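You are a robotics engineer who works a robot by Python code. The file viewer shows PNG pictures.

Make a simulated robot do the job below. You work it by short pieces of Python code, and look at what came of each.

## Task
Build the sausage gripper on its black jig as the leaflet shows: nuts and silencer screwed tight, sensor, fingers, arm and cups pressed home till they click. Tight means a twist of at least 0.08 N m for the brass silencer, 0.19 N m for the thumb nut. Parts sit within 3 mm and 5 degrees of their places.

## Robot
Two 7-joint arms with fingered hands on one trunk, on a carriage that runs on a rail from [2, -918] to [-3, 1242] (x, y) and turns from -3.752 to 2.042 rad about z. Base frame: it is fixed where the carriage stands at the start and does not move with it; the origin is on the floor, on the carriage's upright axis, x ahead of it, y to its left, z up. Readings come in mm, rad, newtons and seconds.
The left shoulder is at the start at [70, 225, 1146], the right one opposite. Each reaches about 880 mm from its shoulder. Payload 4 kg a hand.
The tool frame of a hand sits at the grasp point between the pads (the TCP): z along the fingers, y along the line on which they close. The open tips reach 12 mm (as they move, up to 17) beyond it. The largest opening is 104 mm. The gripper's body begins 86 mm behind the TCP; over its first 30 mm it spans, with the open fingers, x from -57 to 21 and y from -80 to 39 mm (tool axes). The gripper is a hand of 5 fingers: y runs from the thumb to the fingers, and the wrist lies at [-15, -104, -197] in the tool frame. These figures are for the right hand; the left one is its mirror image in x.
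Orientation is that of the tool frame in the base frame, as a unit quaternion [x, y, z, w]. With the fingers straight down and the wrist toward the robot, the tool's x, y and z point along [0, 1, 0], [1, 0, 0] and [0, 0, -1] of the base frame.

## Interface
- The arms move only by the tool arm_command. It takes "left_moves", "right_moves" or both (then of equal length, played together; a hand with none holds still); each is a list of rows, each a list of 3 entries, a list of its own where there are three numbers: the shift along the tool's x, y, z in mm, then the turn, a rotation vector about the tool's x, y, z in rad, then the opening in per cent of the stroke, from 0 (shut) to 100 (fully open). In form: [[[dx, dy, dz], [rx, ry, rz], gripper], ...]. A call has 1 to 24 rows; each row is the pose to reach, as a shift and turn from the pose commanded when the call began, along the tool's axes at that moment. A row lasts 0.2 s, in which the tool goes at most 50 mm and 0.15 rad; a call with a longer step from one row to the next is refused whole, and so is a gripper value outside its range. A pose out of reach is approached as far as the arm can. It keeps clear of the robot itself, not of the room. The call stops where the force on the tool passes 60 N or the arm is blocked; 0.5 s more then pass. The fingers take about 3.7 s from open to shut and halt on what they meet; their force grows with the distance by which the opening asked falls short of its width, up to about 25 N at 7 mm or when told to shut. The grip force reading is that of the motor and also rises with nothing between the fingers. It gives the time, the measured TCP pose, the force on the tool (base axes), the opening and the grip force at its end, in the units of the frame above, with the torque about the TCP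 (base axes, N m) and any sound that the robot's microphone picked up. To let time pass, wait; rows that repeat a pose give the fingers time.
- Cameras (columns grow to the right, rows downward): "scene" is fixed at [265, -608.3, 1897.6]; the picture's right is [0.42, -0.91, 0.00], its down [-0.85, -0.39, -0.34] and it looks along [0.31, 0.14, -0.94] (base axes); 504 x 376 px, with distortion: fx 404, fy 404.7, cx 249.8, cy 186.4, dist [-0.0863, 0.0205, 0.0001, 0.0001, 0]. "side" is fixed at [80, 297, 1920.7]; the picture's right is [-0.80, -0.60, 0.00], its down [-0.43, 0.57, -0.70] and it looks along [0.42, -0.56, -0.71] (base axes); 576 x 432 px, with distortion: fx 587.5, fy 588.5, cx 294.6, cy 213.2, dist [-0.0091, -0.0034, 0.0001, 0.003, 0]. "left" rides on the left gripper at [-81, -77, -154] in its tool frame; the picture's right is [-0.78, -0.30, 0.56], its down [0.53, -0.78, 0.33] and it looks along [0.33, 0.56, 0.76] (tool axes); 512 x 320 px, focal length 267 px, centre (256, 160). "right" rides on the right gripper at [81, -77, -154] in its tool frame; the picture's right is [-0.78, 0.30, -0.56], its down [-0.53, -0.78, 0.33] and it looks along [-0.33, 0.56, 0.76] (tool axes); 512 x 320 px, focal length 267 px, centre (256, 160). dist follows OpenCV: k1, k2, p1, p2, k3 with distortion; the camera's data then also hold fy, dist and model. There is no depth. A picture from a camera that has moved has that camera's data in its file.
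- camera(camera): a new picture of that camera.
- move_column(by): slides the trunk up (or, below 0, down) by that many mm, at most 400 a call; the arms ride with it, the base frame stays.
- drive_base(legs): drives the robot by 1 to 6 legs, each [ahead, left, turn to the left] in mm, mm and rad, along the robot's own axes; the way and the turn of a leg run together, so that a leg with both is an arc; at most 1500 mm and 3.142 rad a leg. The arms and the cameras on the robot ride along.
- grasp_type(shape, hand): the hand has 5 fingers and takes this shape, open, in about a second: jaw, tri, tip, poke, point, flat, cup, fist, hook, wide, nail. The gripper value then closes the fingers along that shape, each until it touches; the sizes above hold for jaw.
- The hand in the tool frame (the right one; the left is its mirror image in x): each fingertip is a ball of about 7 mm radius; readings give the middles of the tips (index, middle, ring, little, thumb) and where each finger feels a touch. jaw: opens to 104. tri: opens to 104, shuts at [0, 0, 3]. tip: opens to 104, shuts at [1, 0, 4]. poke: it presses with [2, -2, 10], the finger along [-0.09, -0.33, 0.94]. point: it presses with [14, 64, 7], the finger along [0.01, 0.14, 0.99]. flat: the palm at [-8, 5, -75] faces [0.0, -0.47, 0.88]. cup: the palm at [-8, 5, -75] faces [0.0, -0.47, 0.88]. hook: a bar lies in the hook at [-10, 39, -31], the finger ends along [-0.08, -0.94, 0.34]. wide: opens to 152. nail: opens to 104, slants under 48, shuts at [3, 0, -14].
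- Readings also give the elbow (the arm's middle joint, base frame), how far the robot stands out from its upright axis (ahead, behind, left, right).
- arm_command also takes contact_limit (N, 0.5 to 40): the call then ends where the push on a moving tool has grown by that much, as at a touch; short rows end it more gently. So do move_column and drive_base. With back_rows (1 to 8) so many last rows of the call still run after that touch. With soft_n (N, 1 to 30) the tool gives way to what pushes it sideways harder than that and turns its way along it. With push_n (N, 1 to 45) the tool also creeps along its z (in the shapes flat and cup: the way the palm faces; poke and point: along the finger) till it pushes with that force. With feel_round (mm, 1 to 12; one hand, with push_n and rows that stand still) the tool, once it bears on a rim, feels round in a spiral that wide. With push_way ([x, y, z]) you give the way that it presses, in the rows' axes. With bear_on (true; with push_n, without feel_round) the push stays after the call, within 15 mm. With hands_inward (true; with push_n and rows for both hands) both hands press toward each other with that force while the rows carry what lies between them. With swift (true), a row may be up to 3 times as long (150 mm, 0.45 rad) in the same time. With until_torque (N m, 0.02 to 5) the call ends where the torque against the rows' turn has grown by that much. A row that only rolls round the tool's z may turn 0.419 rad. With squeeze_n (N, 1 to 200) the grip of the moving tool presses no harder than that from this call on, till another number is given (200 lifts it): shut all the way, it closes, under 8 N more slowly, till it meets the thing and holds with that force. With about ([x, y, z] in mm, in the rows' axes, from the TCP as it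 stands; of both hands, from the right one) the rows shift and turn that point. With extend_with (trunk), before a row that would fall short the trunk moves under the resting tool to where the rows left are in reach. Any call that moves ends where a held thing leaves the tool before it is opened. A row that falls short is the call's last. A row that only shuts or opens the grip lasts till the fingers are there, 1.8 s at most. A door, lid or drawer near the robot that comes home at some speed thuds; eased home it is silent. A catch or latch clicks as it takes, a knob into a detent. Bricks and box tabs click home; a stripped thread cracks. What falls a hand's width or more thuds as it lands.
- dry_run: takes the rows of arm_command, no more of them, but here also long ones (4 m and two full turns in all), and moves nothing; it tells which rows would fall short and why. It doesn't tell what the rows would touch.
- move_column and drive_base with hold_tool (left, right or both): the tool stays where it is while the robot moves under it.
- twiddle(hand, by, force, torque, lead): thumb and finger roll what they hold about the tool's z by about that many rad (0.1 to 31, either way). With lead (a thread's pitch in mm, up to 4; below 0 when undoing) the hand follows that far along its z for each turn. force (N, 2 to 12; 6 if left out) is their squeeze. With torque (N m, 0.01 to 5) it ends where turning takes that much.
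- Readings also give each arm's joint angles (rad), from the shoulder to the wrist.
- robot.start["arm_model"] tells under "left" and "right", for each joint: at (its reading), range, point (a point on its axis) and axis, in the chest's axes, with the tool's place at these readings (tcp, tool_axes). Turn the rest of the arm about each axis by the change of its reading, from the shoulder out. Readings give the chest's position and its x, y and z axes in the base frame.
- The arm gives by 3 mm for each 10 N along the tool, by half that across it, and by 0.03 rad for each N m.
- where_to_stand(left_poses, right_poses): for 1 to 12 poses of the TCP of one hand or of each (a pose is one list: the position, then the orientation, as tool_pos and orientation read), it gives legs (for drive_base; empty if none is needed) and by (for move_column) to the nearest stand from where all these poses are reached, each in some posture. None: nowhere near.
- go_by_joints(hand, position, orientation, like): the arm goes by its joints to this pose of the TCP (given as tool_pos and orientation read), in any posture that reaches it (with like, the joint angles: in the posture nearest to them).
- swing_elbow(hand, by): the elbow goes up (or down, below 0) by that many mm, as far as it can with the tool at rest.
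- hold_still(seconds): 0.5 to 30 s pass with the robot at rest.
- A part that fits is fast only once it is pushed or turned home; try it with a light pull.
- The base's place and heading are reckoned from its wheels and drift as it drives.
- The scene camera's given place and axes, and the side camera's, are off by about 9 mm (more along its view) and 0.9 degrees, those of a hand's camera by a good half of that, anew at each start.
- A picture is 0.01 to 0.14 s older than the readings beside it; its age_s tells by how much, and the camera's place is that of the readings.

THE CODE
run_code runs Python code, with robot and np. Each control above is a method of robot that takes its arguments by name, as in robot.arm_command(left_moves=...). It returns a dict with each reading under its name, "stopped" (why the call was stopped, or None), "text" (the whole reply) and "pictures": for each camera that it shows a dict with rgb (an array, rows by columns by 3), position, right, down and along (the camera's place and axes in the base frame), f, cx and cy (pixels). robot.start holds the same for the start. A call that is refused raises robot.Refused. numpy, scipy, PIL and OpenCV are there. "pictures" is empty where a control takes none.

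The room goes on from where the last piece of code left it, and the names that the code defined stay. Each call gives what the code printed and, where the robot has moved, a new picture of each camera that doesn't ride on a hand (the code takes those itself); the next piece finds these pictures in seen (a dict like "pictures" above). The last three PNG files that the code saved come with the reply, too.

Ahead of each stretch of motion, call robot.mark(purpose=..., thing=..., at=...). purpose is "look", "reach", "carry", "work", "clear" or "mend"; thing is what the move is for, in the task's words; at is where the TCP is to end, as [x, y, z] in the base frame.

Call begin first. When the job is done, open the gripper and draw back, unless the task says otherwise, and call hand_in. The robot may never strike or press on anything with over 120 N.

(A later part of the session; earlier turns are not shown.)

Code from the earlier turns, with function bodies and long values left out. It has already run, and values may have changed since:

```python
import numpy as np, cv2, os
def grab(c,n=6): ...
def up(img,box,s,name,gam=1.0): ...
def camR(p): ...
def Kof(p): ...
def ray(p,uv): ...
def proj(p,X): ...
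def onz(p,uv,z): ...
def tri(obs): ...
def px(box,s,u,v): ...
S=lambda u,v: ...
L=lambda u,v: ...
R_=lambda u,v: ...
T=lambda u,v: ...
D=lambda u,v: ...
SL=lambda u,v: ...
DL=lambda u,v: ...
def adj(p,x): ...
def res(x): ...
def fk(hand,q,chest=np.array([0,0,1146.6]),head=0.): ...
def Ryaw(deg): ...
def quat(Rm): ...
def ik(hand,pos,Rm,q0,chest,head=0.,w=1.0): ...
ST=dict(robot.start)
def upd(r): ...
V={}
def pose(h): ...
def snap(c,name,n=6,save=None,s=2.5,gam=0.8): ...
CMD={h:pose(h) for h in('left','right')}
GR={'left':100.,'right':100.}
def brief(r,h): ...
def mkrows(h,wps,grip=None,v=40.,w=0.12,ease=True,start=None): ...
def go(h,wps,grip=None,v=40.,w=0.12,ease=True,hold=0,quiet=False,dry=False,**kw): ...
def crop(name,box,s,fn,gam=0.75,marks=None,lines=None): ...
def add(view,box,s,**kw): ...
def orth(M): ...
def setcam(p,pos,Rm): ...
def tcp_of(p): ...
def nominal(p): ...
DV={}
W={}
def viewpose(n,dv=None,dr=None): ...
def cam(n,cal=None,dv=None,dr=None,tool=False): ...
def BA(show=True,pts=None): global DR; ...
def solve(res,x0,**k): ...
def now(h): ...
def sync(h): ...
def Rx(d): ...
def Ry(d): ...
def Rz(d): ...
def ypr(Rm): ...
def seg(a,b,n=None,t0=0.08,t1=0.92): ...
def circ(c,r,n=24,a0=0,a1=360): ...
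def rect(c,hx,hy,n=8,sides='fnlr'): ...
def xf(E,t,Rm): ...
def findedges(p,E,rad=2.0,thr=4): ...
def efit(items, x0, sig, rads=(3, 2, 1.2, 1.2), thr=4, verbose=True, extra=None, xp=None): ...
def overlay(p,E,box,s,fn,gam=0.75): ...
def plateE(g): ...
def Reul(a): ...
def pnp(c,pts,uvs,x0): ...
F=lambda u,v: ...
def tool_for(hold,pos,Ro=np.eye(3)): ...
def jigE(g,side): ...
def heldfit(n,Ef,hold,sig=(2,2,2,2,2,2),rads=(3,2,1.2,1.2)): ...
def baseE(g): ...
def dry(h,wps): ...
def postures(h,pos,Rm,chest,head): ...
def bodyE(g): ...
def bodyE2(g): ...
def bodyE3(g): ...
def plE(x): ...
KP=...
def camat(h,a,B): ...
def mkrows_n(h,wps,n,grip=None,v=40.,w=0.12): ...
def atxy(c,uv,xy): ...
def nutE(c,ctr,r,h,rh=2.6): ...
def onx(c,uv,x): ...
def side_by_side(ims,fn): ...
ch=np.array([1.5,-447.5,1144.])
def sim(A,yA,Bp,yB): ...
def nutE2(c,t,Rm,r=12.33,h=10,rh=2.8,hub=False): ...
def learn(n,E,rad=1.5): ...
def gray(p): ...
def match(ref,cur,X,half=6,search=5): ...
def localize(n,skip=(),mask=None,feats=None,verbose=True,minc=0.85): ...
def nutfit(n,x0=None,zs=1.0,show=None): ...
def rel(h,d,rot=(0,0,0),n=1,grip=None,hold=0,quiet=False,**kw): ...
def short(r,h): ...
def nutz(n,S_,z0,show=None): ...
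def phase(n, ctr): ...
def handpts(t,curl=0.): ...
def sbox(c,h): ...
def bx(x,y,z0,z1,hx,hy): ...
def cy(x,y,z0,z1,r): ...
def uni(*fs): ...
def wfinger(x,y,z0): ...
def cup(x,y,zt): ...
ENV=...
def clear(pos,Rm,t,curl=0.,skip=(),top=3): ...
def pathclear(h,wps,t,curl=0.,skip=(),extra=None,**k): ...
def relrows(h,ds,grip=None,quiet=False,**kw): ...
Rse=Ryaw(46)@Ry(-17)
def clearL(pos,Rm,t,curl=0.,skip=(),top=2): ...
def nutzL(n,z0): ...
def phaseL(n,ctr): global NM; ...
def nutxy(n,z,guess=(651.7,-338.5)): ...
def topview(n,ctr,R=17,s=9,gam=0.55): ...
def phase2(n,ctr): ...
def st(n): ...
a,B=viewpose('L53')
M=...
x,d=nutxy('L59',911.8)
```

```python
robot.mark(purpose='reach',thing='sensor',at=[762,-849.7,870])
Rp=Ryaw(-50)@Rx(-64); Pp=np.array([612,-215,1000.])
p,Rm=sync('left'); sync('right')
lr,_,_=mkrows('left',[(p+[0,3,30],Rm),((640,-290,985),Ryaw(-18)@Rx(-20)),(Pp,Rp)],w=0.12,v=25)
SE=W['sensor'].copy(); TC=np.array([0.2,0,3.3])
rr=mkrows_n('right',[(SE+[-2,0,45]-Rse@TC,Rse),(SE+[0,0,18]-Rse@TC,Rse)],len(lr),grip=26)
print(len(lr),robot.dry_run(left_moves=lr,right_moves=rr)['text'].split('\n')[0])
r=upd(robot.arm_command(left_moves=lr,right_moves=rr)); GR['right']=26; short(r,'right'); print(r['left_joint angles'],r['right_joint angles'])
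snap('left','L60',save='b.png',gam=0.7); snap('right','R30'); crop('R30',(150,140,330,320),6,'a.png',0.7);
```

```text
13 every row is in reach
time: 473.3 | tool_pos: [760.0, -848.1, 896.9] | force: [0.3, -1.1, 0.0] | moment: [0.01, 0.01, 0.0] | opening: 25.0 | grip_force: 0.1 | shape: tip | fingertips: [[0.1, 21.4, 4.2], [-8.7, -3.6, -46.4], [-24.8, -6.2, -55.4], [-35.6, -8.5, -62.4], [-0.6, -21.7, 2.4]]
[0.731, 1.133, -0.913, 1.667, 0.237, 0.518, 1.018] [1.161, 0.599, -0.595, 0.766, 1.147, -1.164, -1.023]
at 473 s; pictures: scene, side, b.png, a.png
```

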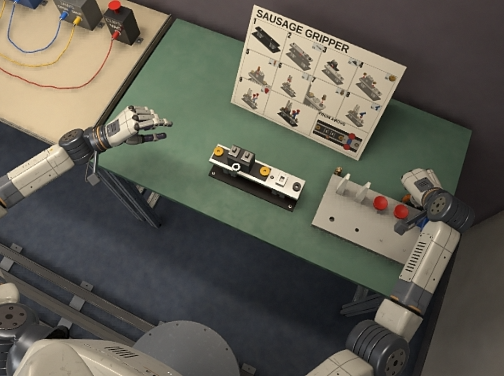

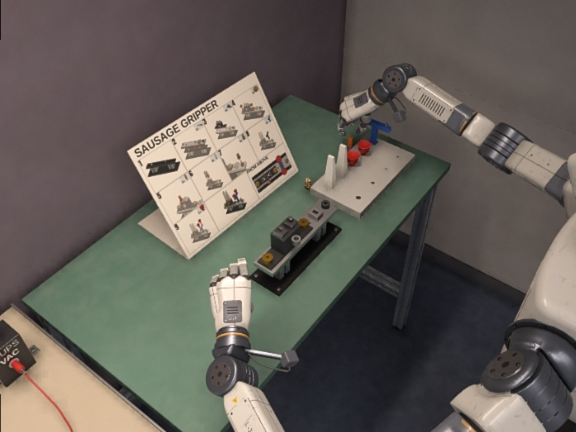

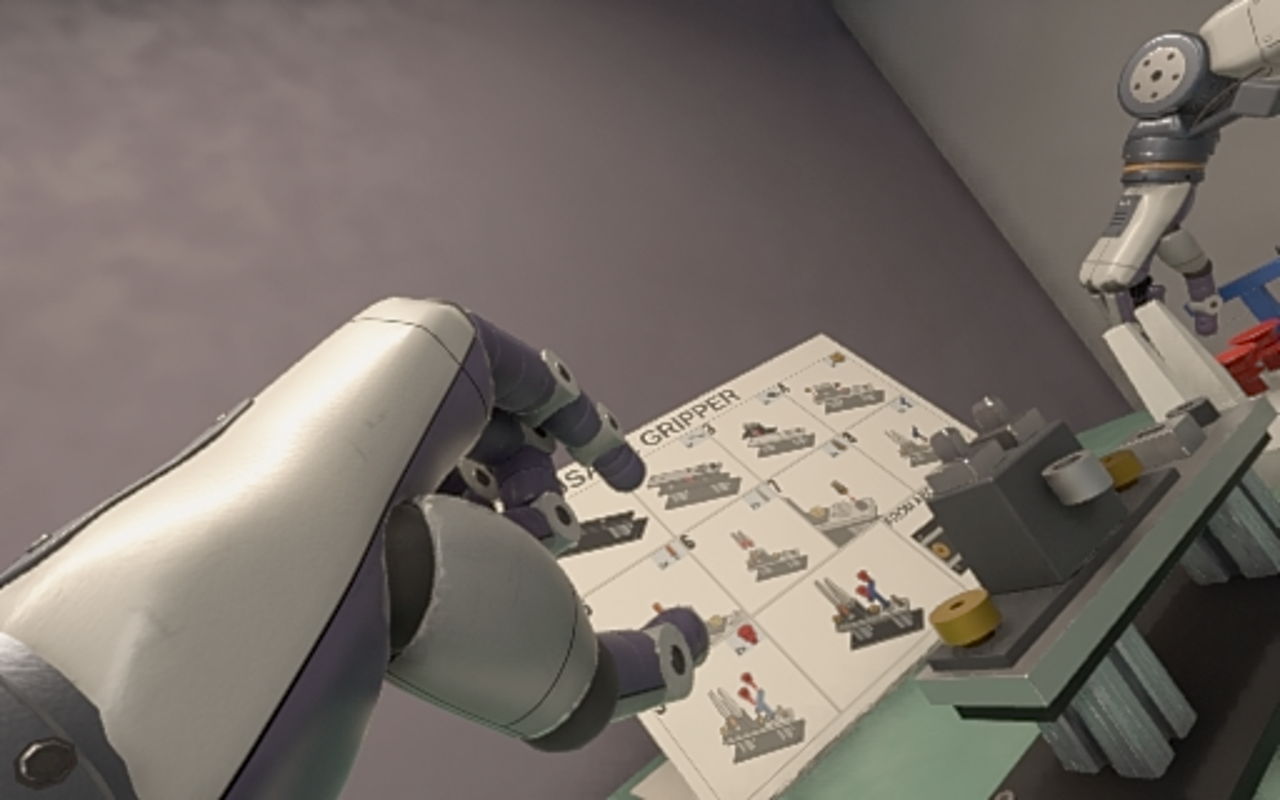

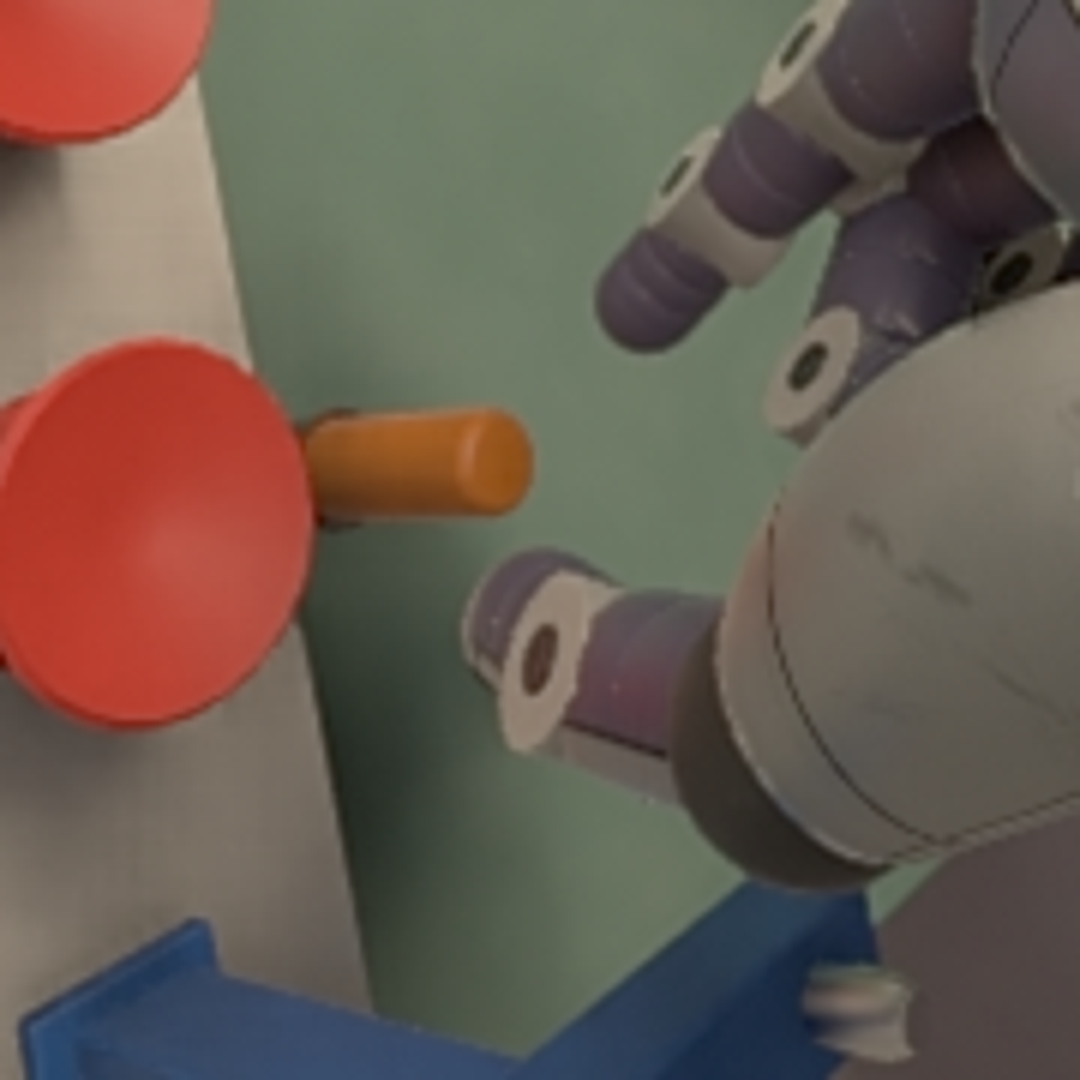

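```python
def cylE(c,t,Rm,r,z0,z1,n=10,top=True,zt=None,rt=None):
    o=Rm.T@(c['position']-t); a=np.arctan2(o[1],o[0]); b=np.arccos(min(1,r/np.hypot(o[0],o[1])))
    E=[seg((r*np.cos(a+s*b),r*np.sin(a+s*b),z0),(r*np.cos(a+s*b),r*np.sin(a+s*b),z1),n) for s in(-1,1)]
    if top: E.append(circ((0,0,z1 if zt is None else zt),r if rt is None else rt,12,np.degrees(a)+100,np.degrees(a)+260))
    return xf(np.vstack(E),t,Rm)
SC=np.array([1,1,1,.01,.01,.01]); DS=[.6,.6,.6,.15,.15,.15]
def trayE(c,x,n):
    E=[cylE(c,x[:3],np.eye(3),x[3],-28,-0.5),circ((x[4],x[5],x[8]),x[9],30)]
    if n!='R2': E.append(circ((x[6],x[7],x[8]),x[9],30))
    return np.vstack(E)
def trayfit(vs,x0):
    for n in vs: V[n]['mask']=[]
    cf=[(lambda x,i=i,n=n:cam(n,dv=x[10+6*i:16+6*i]*SC)) for i,n in enumerate(vs)]
    xi=np.r_[x0,np.concatenate([DV.get(n,np.zeros(6))/SC for n in vs])]
    x=efit([(f,(lambda x,f=f,n=n:trayE(f(x),x,n))) for f,n in zip(cf,vs)],xi,np.r_[np.ones(10),DS*len(vs)],xp=np.r_[x0,np.zeros(6*len(vs))],rads=(2.5,1.5,1,1),verbose=False)
    for i,n in enumerate(vs): DV[n]=x[10+6*i:16+6*i]*SC; print(n,x[10+6*i:16+6*i])
    print(x[:10]); return x[:10]
TG0=np.r_[W['sensor'],6,W['cup1'][:2],W['cup2'],17.7]
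TG=trayfit(['R2','R3','R29','R30'],TG0); SE=TG[:3].copy()
a,B=viewpose('R30'); print('tips centre - sensor top',a+B@TC-SE)
overlay(cam('R30'),trayE(cam('R30'),TG,'R30'),(110,100,300,290),4,'a.png');
```

```text
R2 [ 0.47  0.12  0.06  0.04  0.05 -0.04]
R3 [-0.66 -0.12 -0.31 -0.01  0.25 -0.05]
R29 [-0.11  0.6  -0.1  -0.09 -0.03  0.1 ]
R30 [ 0.23 -0.21  0.4  -0.04  0.03  0.  ]
[ 762.26 -850.03  876.14    6.56  711.33 -785.9   711.49 -843.59  879.59   18.78]
tips centre - sensor top [-1.56  1.38 18.46]
at 473 s; pictures: a.png
```

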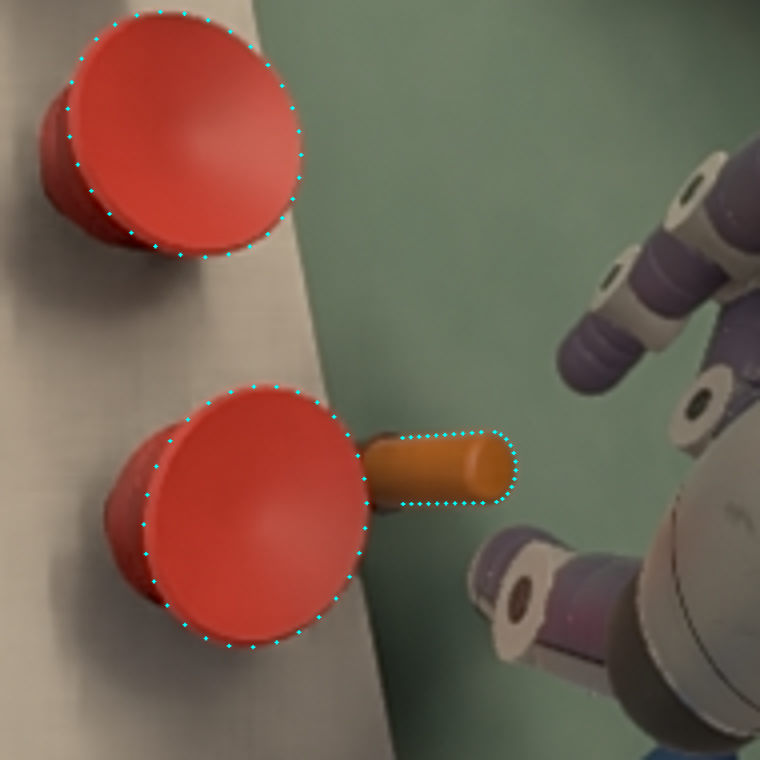

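```python
relrows('right',[(1.3,-1.2,-4),(1.3,-1.2,-11),(1.3,-1.2,-18),(1.3,-1.2,-24),(1.3,-1.2,-28)])
snap('right','R31'); TG=trayfit(['R2','R3','R29','R30','R31'],TG0+[0,0,0,.5,0,0,0,0,0,1]); SE=TG[:3].copy()
a,B=viewpose('R31'); d=a+B@TC-SE; print('tips centre - sensor top',d,Rz(46).T@d)
overlay(cam('R31'),trayE(cam('R31'),TG,'R31'),(130,110,320,300),4,'a.png');
```

```text
time: 474.8 | tool_pos: [761.5, -850.8, 870.1] | force: [0.6, -0.7, -1.2] | moment: [0.02, -0.03, -0.01] | opening: 25.0 | grip_force: 0.1 | shape: tip | fingertips: [[0.1, 21.4, 4.2], [-8.7, -3.6, -46.4], [-24.8, -6.2, -55.4], [-35.6, -8.5, -62.4], [-0.6, -21.7, 2.4]]
R2 [ 0.44 -0.04 -0.01  0.05  0.07 -0.04]
R3 [-0.7  -0.3  -0.29 -0.01  0.31 -0.02]
R29 [-0.25  0.39  0.08 -0.15  0.    0.03]
R30 [ 0.13 -0.47  0.4  -0.11  0.09 -0.09]
R31 [0.24 1.1  0.08 0.09 0.02 0.1 ]
[ 762.51 -850.46  875.65    6.56  711.29 -786.07  711.46 -843.81  879.53   18.78]
tips centre - sensor top [ 0.05  0.43 -8.88] [ 0.34  0.26 -8.88]
at 475 s; pictures: scene, side, a.png
```

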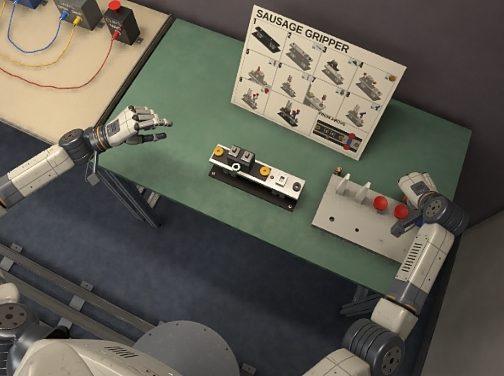

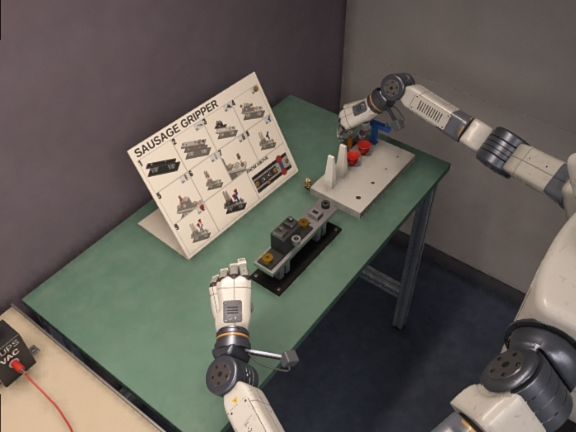

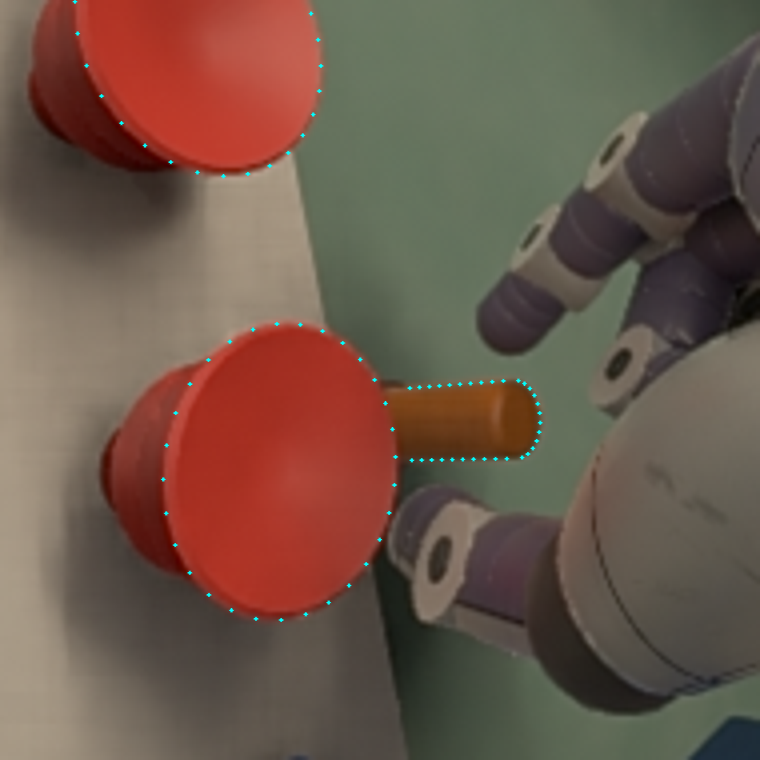

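```python
rel('right',[0,0,0],grip=0,hold=2,squeeze_n=7)
snap('right','R32'); crop('R32',(190,160,300,270),7,'a.png',0.7);
```

```text
time: 476.5 | tool_pos: [761.3, -851.1, 870.0] | force: [-0.2, 0.5, 0.6] | mean force: [0.07, -0.24, 0.23] | moment: [-0.02, 0.0, -0.01] | opening: 9.5 | grip_force: 2.8 | shape: tip | fingertips: [[1.1, 9.7, 4.3], [-8.7, -3.3, -55.3], [-25.4, -6.8, -62.4], [-35.8, -6.8, -67.4], [0.5, -13.4, 3.3]] | touch: [[0.5, 6.0, 4.0], -, -, -, [0.5, -7.3, 3.3]]
at 477 s; pictures: scene, side, a.png
```

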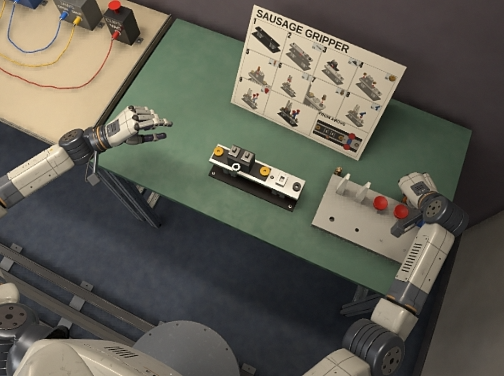

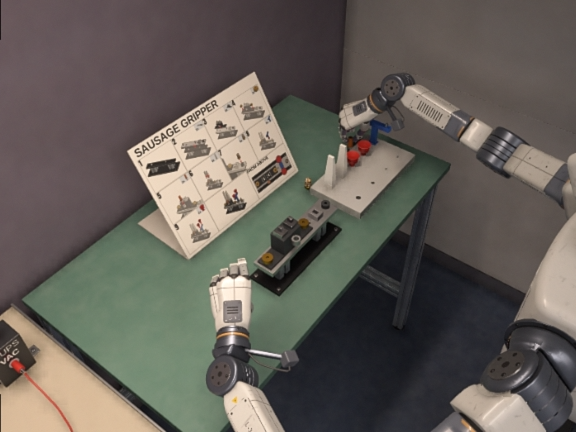

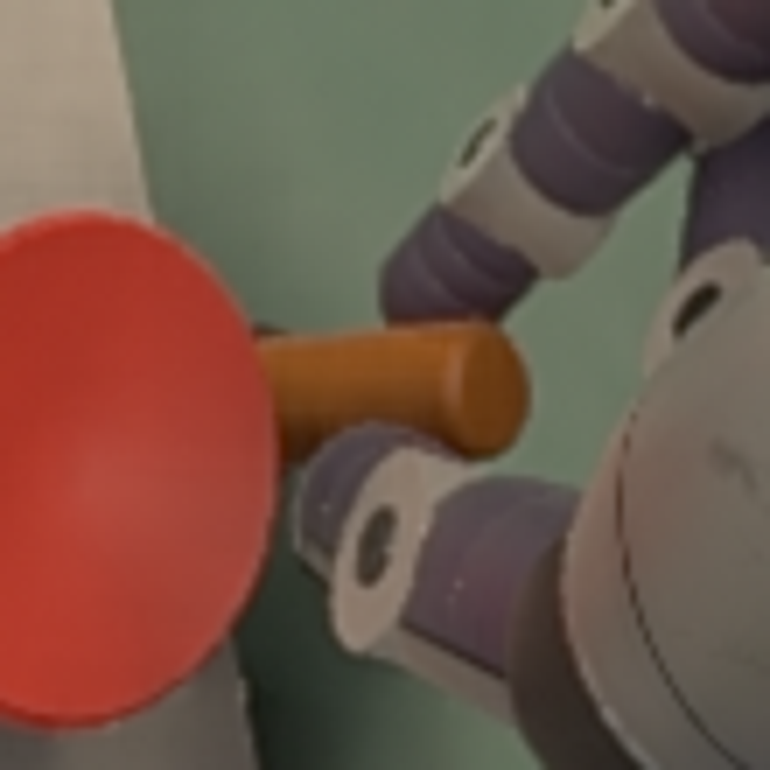

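```python
robot.mark(purpose='carry',thing='sensor',at=[620,-405,965])
rel('right',[0,0,0],hold=2,squeeze_n=9)
snap('right','R33')
p,Rm=sync('right')
go('right',[(p+[1.5,0,12],Rm),(p+[2,0,78],Rm)],v=14,quiet=True); short(ST,'right')
snap('right','R34'); side_by_side([crop(n,(170,160,300,270),5,None,0.7) for n in('R33','R34')],'a.png')
```

```text
time: 477.3 | tool_pos: [761.4, -851.0, 870.0] | force: [-0.4, -0.5, 0.4] | mean force: [-0.55, -0.17, 0.08] | moment: [-0.01, 0.02, -0.02] | opening: 7.9 | grip_force: 3.4 | shape: tip | fingertips: [[1.0, 10.3, 4.6], [-8.5, -3.0, -55.3], [-24.5, -4.7, -62.4], [-37.5, -6.4, -68.0], [-0.6, -13.3, 2.6]] | touch: [[0.0, 6.3, 5.1], -, -, -, [-0.3, -7.0, 2.8]]
stopped: None | err [ 1.75  1.61 -1.49] [0.01 0.01 0.09]
time: 479.0 | tool_pos: [765.4, -849.1, 946.3] | force: [0.1, 0.8, -0.1] | moment: [-0.01, 0.05, -0.02] | opening: 7.6 | grip_force: 4.1 | shape: tip | fingertips: [[1.0, 10.3, 4.6], [-8.5, -3.0, -55.3], [-24.5, -4.7, -62.4], [-37.5, -6.4, -68.0], [0.3, -13.6, 3.9]] | touch: [[1.8, 6.0, 5.1], -, -, -, [-0.3, -7.4, 2.7]]
at 479 s; pictures: scene, side, a.png
```

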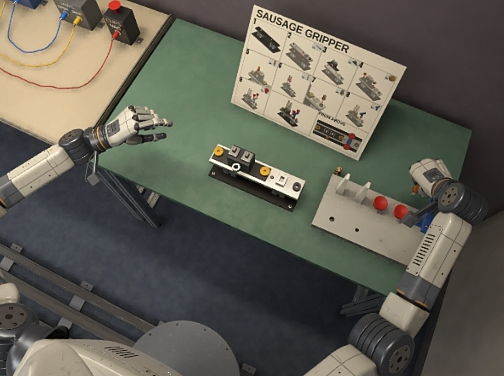

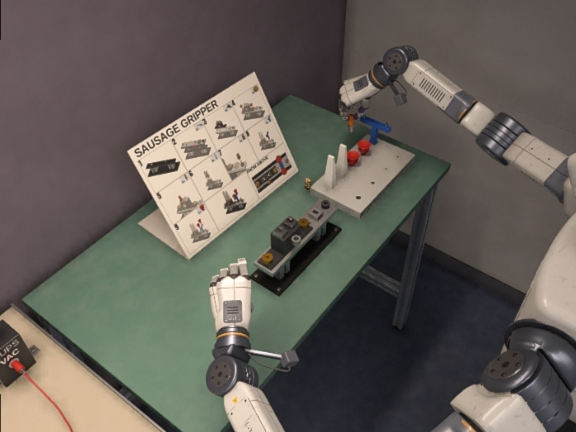

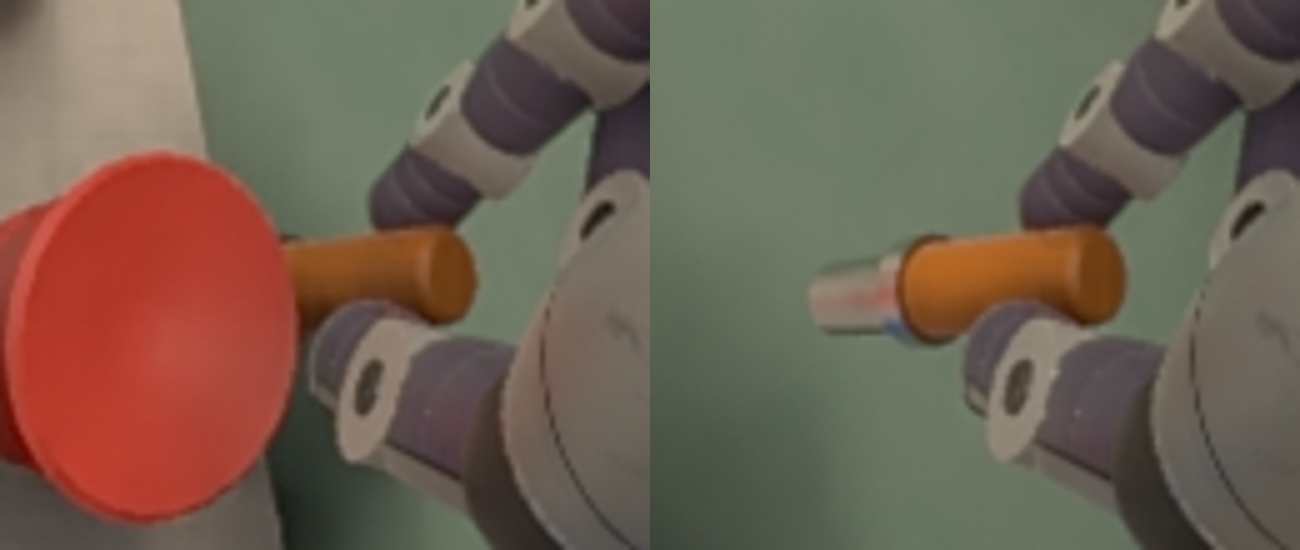

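```python
Rsp=Ryaw(80)@Ry(-17); p,Rm=sync('right')
wp=[((715,-810,1015),Ryaw(50)@Ry(-17)),((630,-600,1025),Ryaw(66)@Ry(-17)),((612,-430,1015),Rsp),((618,-406,997),Rsp)]
go('right',wp,v=33,dry=True)
go('right',wp,v=33)
snap('right','R35',save='a.png',gam=0.7); snap('left','L61'); crop('L61',(365,105,475,225),8,'b.png',0.7);
```

```text
16 every row is in reach
right fingertips at the last pose, as now bent (base frame): [[618.0, -396.0, 995.0], [607.0, -409.0, 1055.0], [620.0, -413.0, 1067.0], [630.0, -417.0, 1076.0], [614.0, -421.0, 997.0]]
time: 482.8
right_tool_pos: [614.0, -405.4, 1000.4]
right_orientation: [0.086, 0.985, -0.011, 0.147]
right_force: [0.1, -0.6, 0.1]
right_moment: [0.02, -0.04, 0.03]
right_opening: 6.8
right_grip_force: 8.2
right_shape: tip
right_fingertips: [[1.3, 10.6, 4.6], [-8.9, -2.7, -59.1], [-25.2, -4.1, -64.8], [-37.0, -4.9, -70.9], [0.7, -13.6, 3.4]]
right_touch: [[1.4, 6.1, 3.8], -, -, -, [0.1, -7.7, 3.2]]
right_joint angles: [1.192, 0.199, -0.836, 1.484, 1.084, -1.431, -0.496]
right_elbow: [389.3, -719.4, 1030.5]
right joints allow a turn about the tool's z of: [1.92, -1.745]
chest position: [0.9, -447.2, 1141.3]
stopped: None | err [-4.   0.6  3.4] [0.21 0.01 0.05]
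at 483 s; pictures: scene, side, a.png, b.png
```

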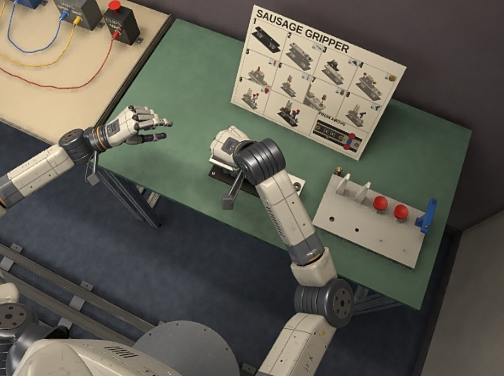

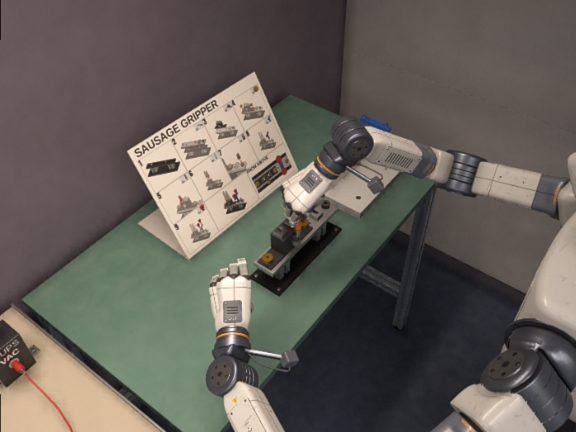

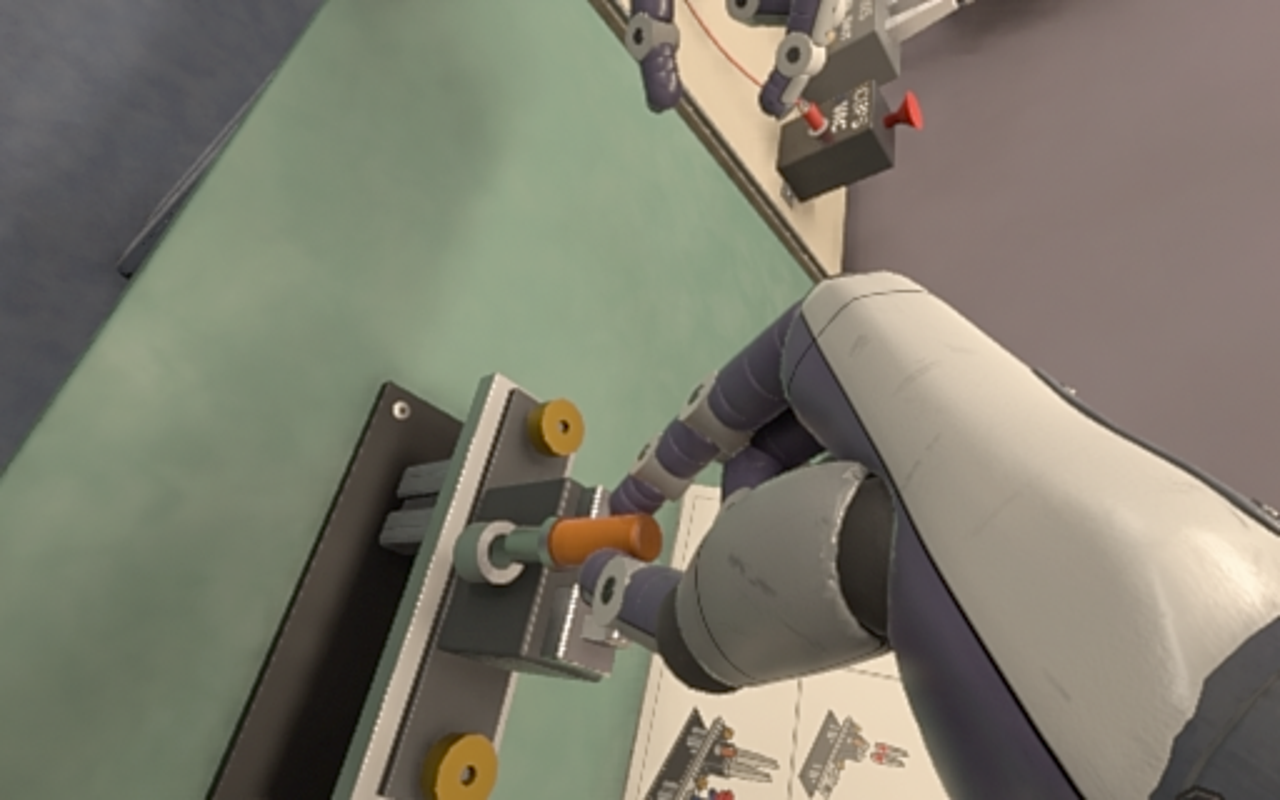

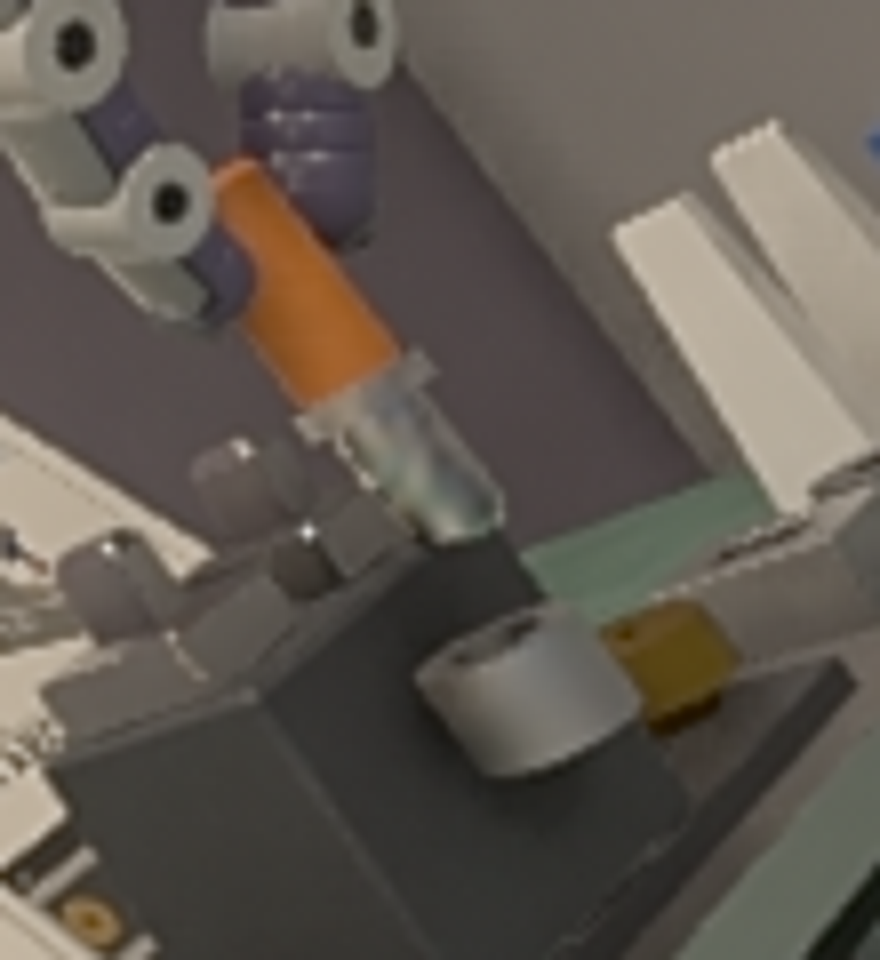

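```python
RG=np.array([621.2,-405.3,935.0])
def ringE(c,left):
    d=c['position']-RG; a=np.degrees(np.arctan2(d[1],d[0]))
    E=[cylE(c,RG,np.eye(3),11,-12,-1,6,top=False)]
    if left: E+=[circ(RG,11,10,a+120,a+240)]
    else: E+=[circ(RG,11,20,a-130,a+130),circ(RG,6.2,12,a-85,a+85)]
    return np.vstack(E)
def senE(c,x,left):
    Rm=Reul([0,x[3],x[4]])
    return np.vstack([cylE(c,x[:3],Rm,6.55,-31,-0.8,14,top=True),cylE(c,x[:3],Rm,5.9,-52,-42,5,top=False)])
SM_R=[[F(*q) for q in[(605,500),(625,465),(675,490),(655,513),(610,518)]],[F(*q) for q in[(574,570),(590,546),(620,542),(650,560),(690,570),(660,660),(580,630)]]]
def senfit(nr,nl,x0,maskl=[]):
    V[nr]['mask']=SM_R; V[nl]['mask']=maskl; V[nr]['eg']=V[nl]['eg']=0.7
    cr=lambda x:cam(nr,dv=x[5:11]*SC); cl=lambda x:cam(nl,dv=x[11:17]*SC)
    xi=np.r_[x0,np.zeros(6),DV.get(nl,np.zeros(6))/SC]
    x=efit([(cr,lambda x:np.vstack([ringE(cr(x),0),senE(cr(x),x,0)])),(cl,lambda x:np.vstack([ringE(cl(x),1),senE(cl(x),x,1)]))],xi,np.r_[2,2,2,5,5,DS,DS],xp=np.r_[x0,np.zeros(12)],rads=(3,2,1.2,1),verbose=False)
    DV[nr]=x[5:11]*SC; DV[nl]=x[11:17]*SC; ax=Reul([0,x[3],x[4]])[:,2]; a,B=viewpose(nr)
    print('top',x[:3],'tilt',x[3:5],'dv',x[5:],'\n bottom-ring',x[:3]-56*ax-RG,'in tool',B.T@(x[:3]-a),B.T@ax)
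    u=proj(cl(x),RG+[0,0,28])[0].astype(int)
    side_by_side([overlay(cr(x),np.vstack([ringE(cr(x),0),senE(cr(x),x,0)]),(170,175,280,265),7,None),overlay(cl(x),np.vstack([ringE(cl(x),1),senE(cl(x),x,1)]),(u[0]-40,u[1]-45,u[0]+40,u[1]+45),7,None)],'a.png')
    return x[:5]
a,B=viewpose('R31'); SH=B.T@(SE-a)
a,B=viewpose('R35'); xs=senfit('R35','L61',np.r_[a+B@SH,0,0],[[px((365,105),8,*q) for q in[(150,130),(225,170),(270,270),(255,335),(150,340)]]])
```

```text
top [ 615.39 -405.47 1005.93] tilt [ 1.04 -0.04] dv [-0.97  0.17  0.59  0.02  0.01  0.   -0.11  0.04 -0.69  0.09  0.02 -0.01] 
 bottom-ring [-6.83 -0.21 14.94] in tool [-3.43 -0.21 -4.2 ] [-0.31  0.01 -0.95]
at 483 s; pictures: a.png
```

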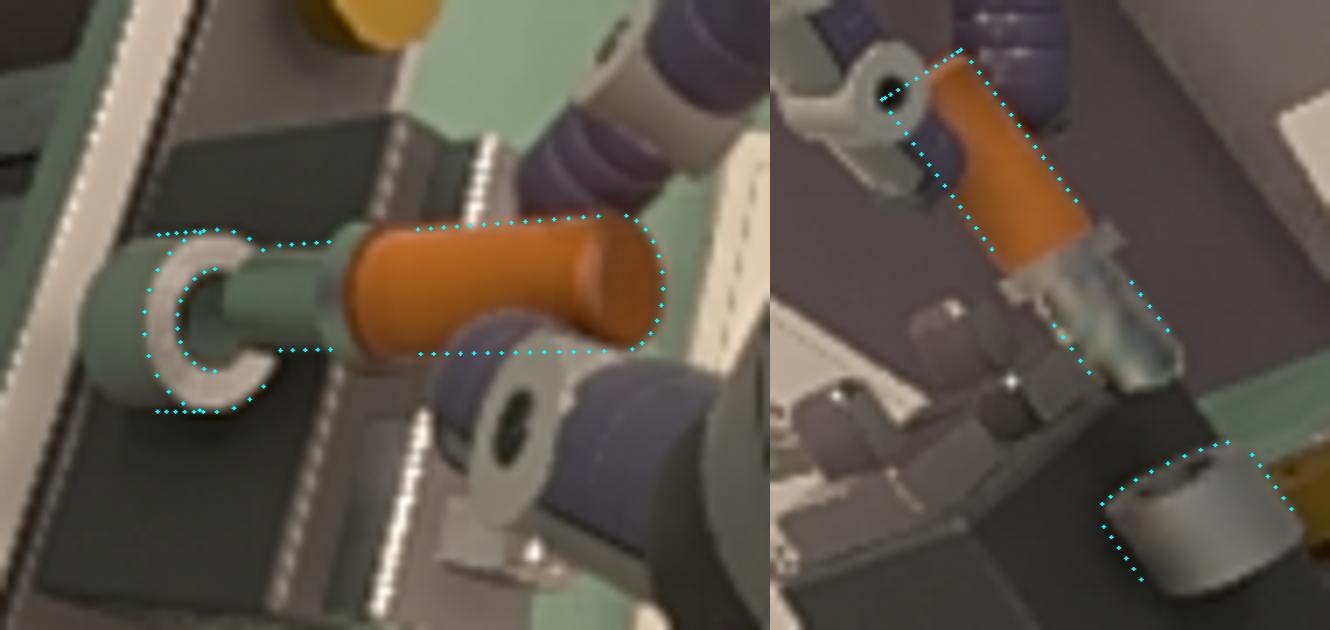

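```python
a,B=viewpose('R35'); SH=B.T@(xs[:3]-a)
rel('right',[5.9,0.2,-10.5],rot=[0,-1,0],n=3,quiet=True)
snap('right','R36'); snap('left','L62'); DV['L62']=DV['L61']
def senmask(nl,top):
    u=proj(cam(nl),top)[0]-proj(cam('L61'),[615.39,-405.47,1005.93])[0]
    return [[np.array(px((365,105),8,*q))+u for q in[(150,130),(225,170),(270,270),(255,335),(150,340)]]]
a,B=viewpose('R36'); xs=senfit('R36','L62',np.r_[a+B@SH+[-1,0,.5],0,0],senmask('L62',a+B@SH))
```

```text
top [ 621.92 -407.    994.99] tilt [0.98 0.33] dv [-0.98  0.5   0.51  0.04  0.    0.   -0.23  0.05 -0.55  0.07  0.02 -0.03] 
 bottom-ring [-0.24 -1.37  4.  ] in tool [-3.47 -0.37 -4.45] [-0.32  0.   -0.95]
at 484 s; pictures: scene, side, a.png
```

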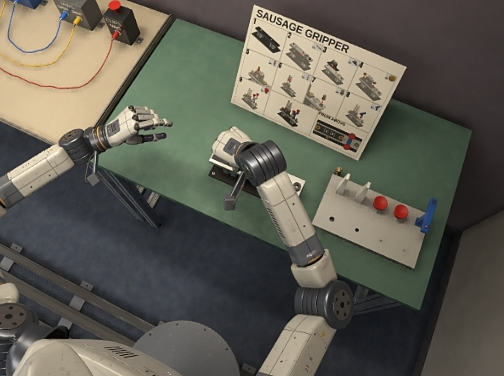

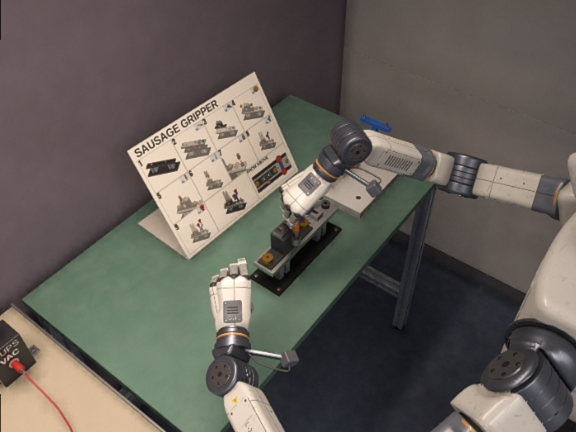

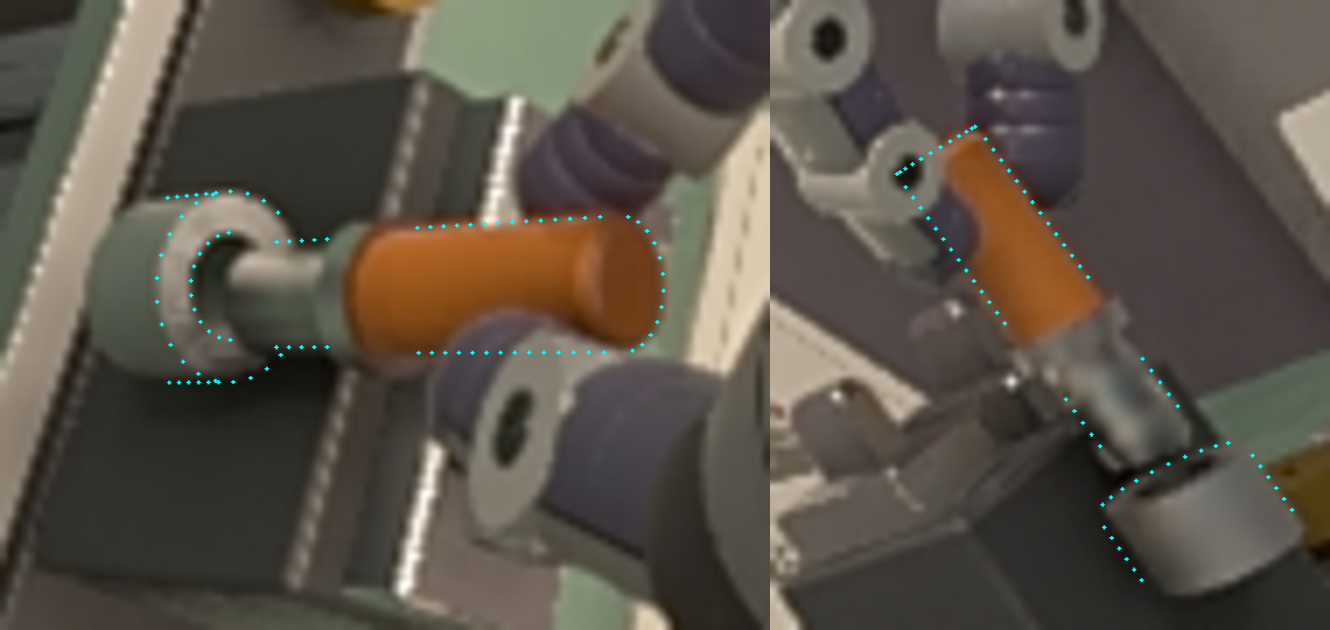

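```python
robot.mark(purpose='work',thing='sensor',at=[621,-405.3,965])
relrows('right',[(0,1.4,-0.5)]+[(0,1.4,-0.5-1.6*i) for i in range(1,17)],contact_limit=3.5)
snap('right','R37'); snap('left','L63'); DV['L63']=DV['L61']
print(now('right')[0])
side_by_side([crop('R37',(170,175,280,265),7,None),crop('L63',(385,125,465,215),7,None)],'a.png')
```

```text
time: 487.9 | tool_pos: [621.2, -405.0, 965.6] | force: [-2.7, 1.9, -0.4] | moment: [0.0, 0.0, -0.01] | opening: 7.5 | grip_force: 9.2 | shape: tip | fingertips: [[1.3, 10.6, 4.6], [-8.9, -2.7, -59.1], [-25.2, -4.1, -64.8], [-37.0, -4.9, -70.9], [0.7, -13.6, 3.4]] | touch: [[1.1, 5.9, 4.0], -, -, -, [0.9, -7.6, 3.2]] | heard: snap | stopped in row 17 (right hand): the force on the tool changed by as much as was asked; the commanded pose now lies on the row's line, as far along as the tool got
[ 621.23 -404.74  965.68]
at 488 s; pictures: scene, side, a.png
```

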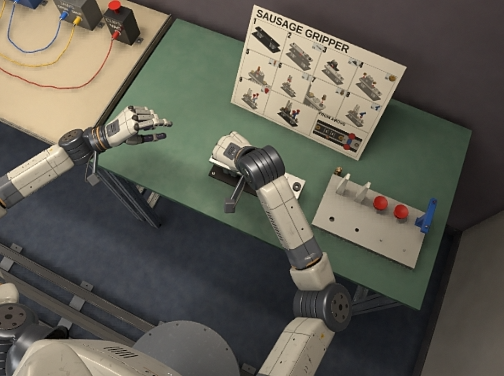

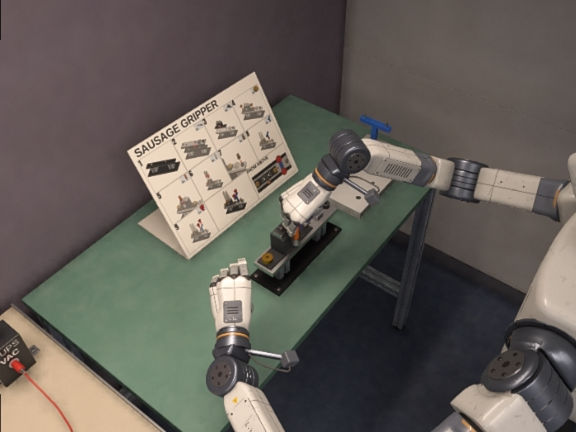

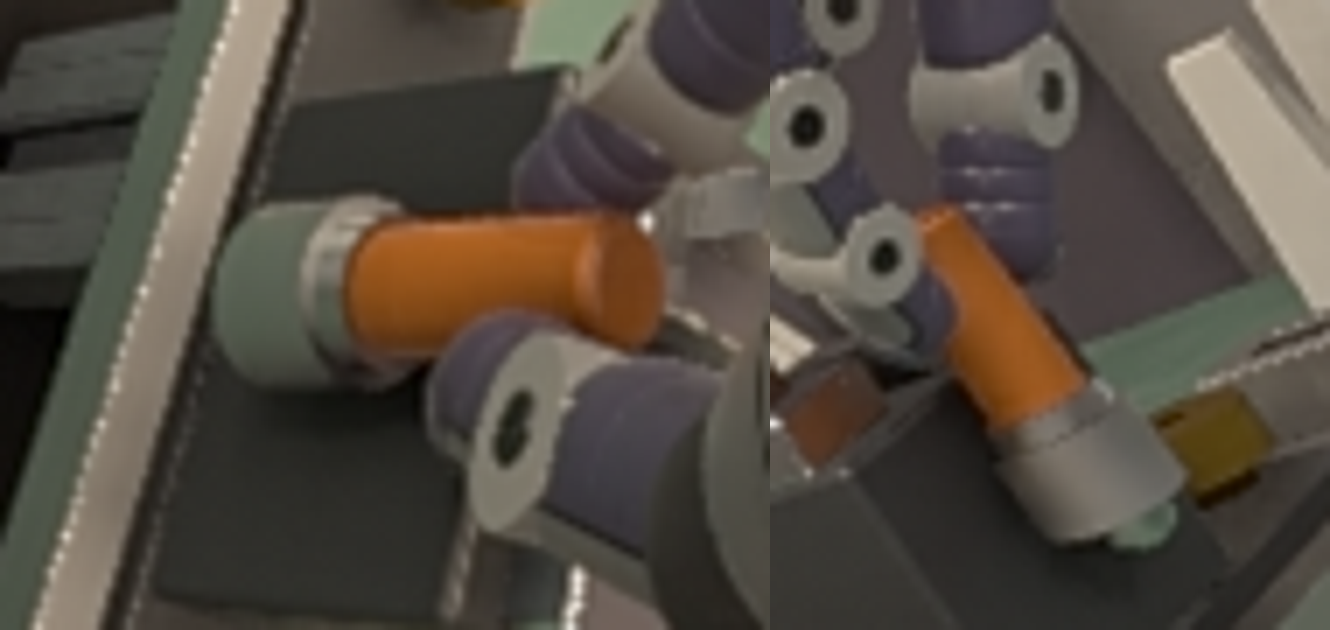

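```python
rel('right',[0,0,1.6],n=3,hold=2)
snap('left','L64'); snap('right','R38')
side_by_side([crop('L63',(385,125,465,215),6,None),crop('L64',(385,125,465,215),6,None)],'a.png')
ENV['sensor']=cy(621.2,-405.3,915,971,6.6); ENV['cup1']=cup(711.3,-786,879.5); ENV['cup2']=cup(711.5,-843.8,879.5)
for y in(-90,0,90):
  for tl in (0,-15):
    Rm=Ryaw(y)@Ry(tl)
    print(y,tl,[ (postures('right',p,Rm,ch,0)) for p in[(711.3,-676.2,938),(711.5,-731.1,938),(651,-387.3,1050),(651,-423.3,1050),(651,-387.3,1075)]])
```

```text
time: 489.0 | tool_pos: [620.9, -406.6, 966.3] | force: [-1.0, 1.3, -2.4] | mean force: [-2.19, 0.93, -1.7] | moment: [0.03, 0.0, -0.01] | opening: 7.5 | grip_force: 8.7 | shape: tip | fingertips: [[1.3, 10.6, 4.6], [-8.9, -2.7, -59.1], [-25.2, -4.1, -64.8], [-37.0, -4.9, -70.9], [0.7, -13.6, 3.4]] | touch: [[1.1, 5.7, 4.2], -, -, -, [1.1, -7.7, 3.2]]
-90 0 [633, 627, 693, 674, 698]
-90 -15 [684, 678, 736, 717, 739]
0 0 [536, 541, 557, 540, 562]
0 -15 [537, 537, 583, 564, 588]
90 0 [664, 675, 630, 621, 635]
90 -15 [613, 625, 581, 571, 586]
at 489 s; pictures: scene, side, a.png
```

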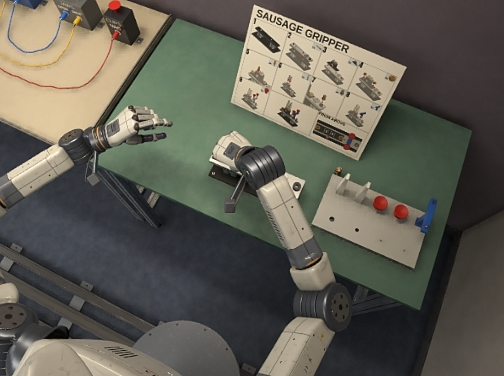

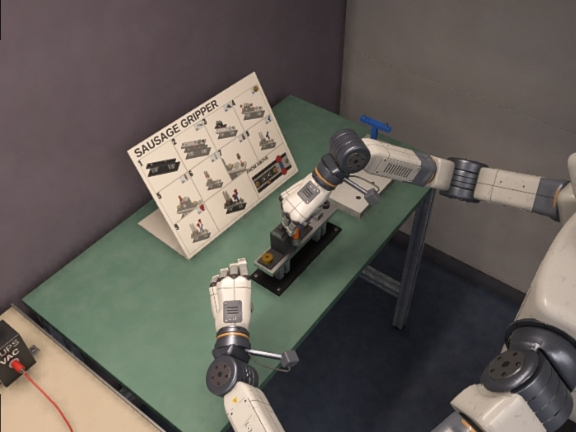

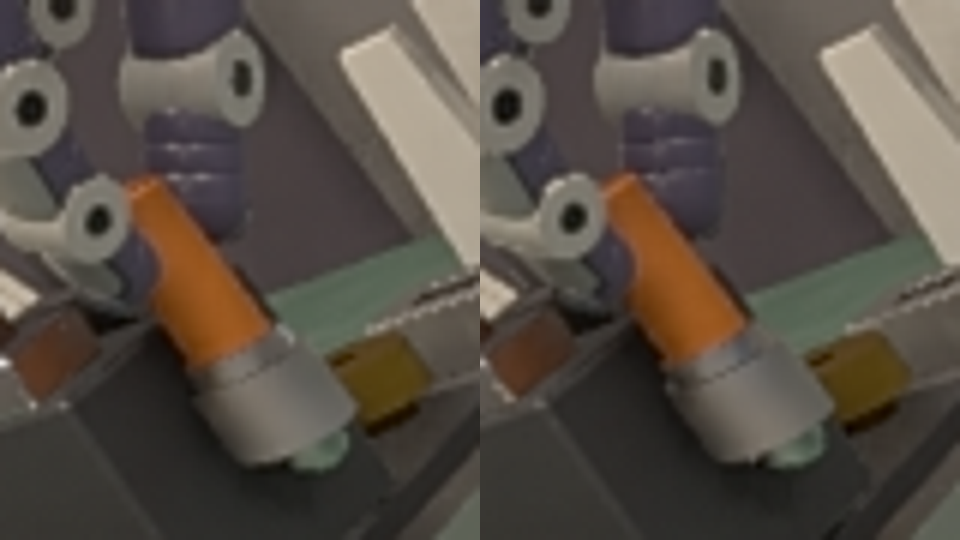

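```python
print(ST.keys())
print(pose('right'), CMD['right'], GR)
```

```text
dict_keys(['stopped', 'text', 'time', 'left_tool_pos', 'left_orientation', 'left_force', 'left_moment', 'left_opening', 'left_grip_force', 'left_shape', 'left_fingertips', 'left_joint angles', 'left_elbow', 'right_tool_pos', 'right_orientation', 'right_force', 'right_moment', 'right_opening', 'right_grip_force', 'right_shape', 'right_fingertips', 'right_joint angles', 'right_elbow', 'trunk travel left (down, up)', 'robot x, y, heading', 'stands out', 'chest position', 'chest axes', 'pictures', 'arm_model', "left joints allow a turn about the tool's z of", 'left_touch', 'stopped in row 14 (left hand)', 'left_mean force', 'right_mean force', "right joints allow a turn about the tool's z of", 'right_touch', 'stopped in row 9 (right hand)', 'stopped in row 8 (right hand)', 'fingers rolled', 'strokes', 'stopped in row 6 (right hand)', 'stopped in row 13 (right hand)', 'heard', 'stopped in row 17 (right hand)'])
(array([ 620.9, -406.6,  966.3]), array([[-0.94,  0.17,  0.3 ],
       [ 0.17,  0.99, -0.04],
       [-0.31,  0.01, -0.95]])) (array([ 620.9, -406.6,  966.3]), array([[-0.94,  0.17,  0.3 ],
       [ 0.17,  0.99, -0.04],
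       [-0.31,  0.01, -0.95]])) {'left': 36, 'right': 0}
at 489 s; pictures: none, as the robot has not moved
```

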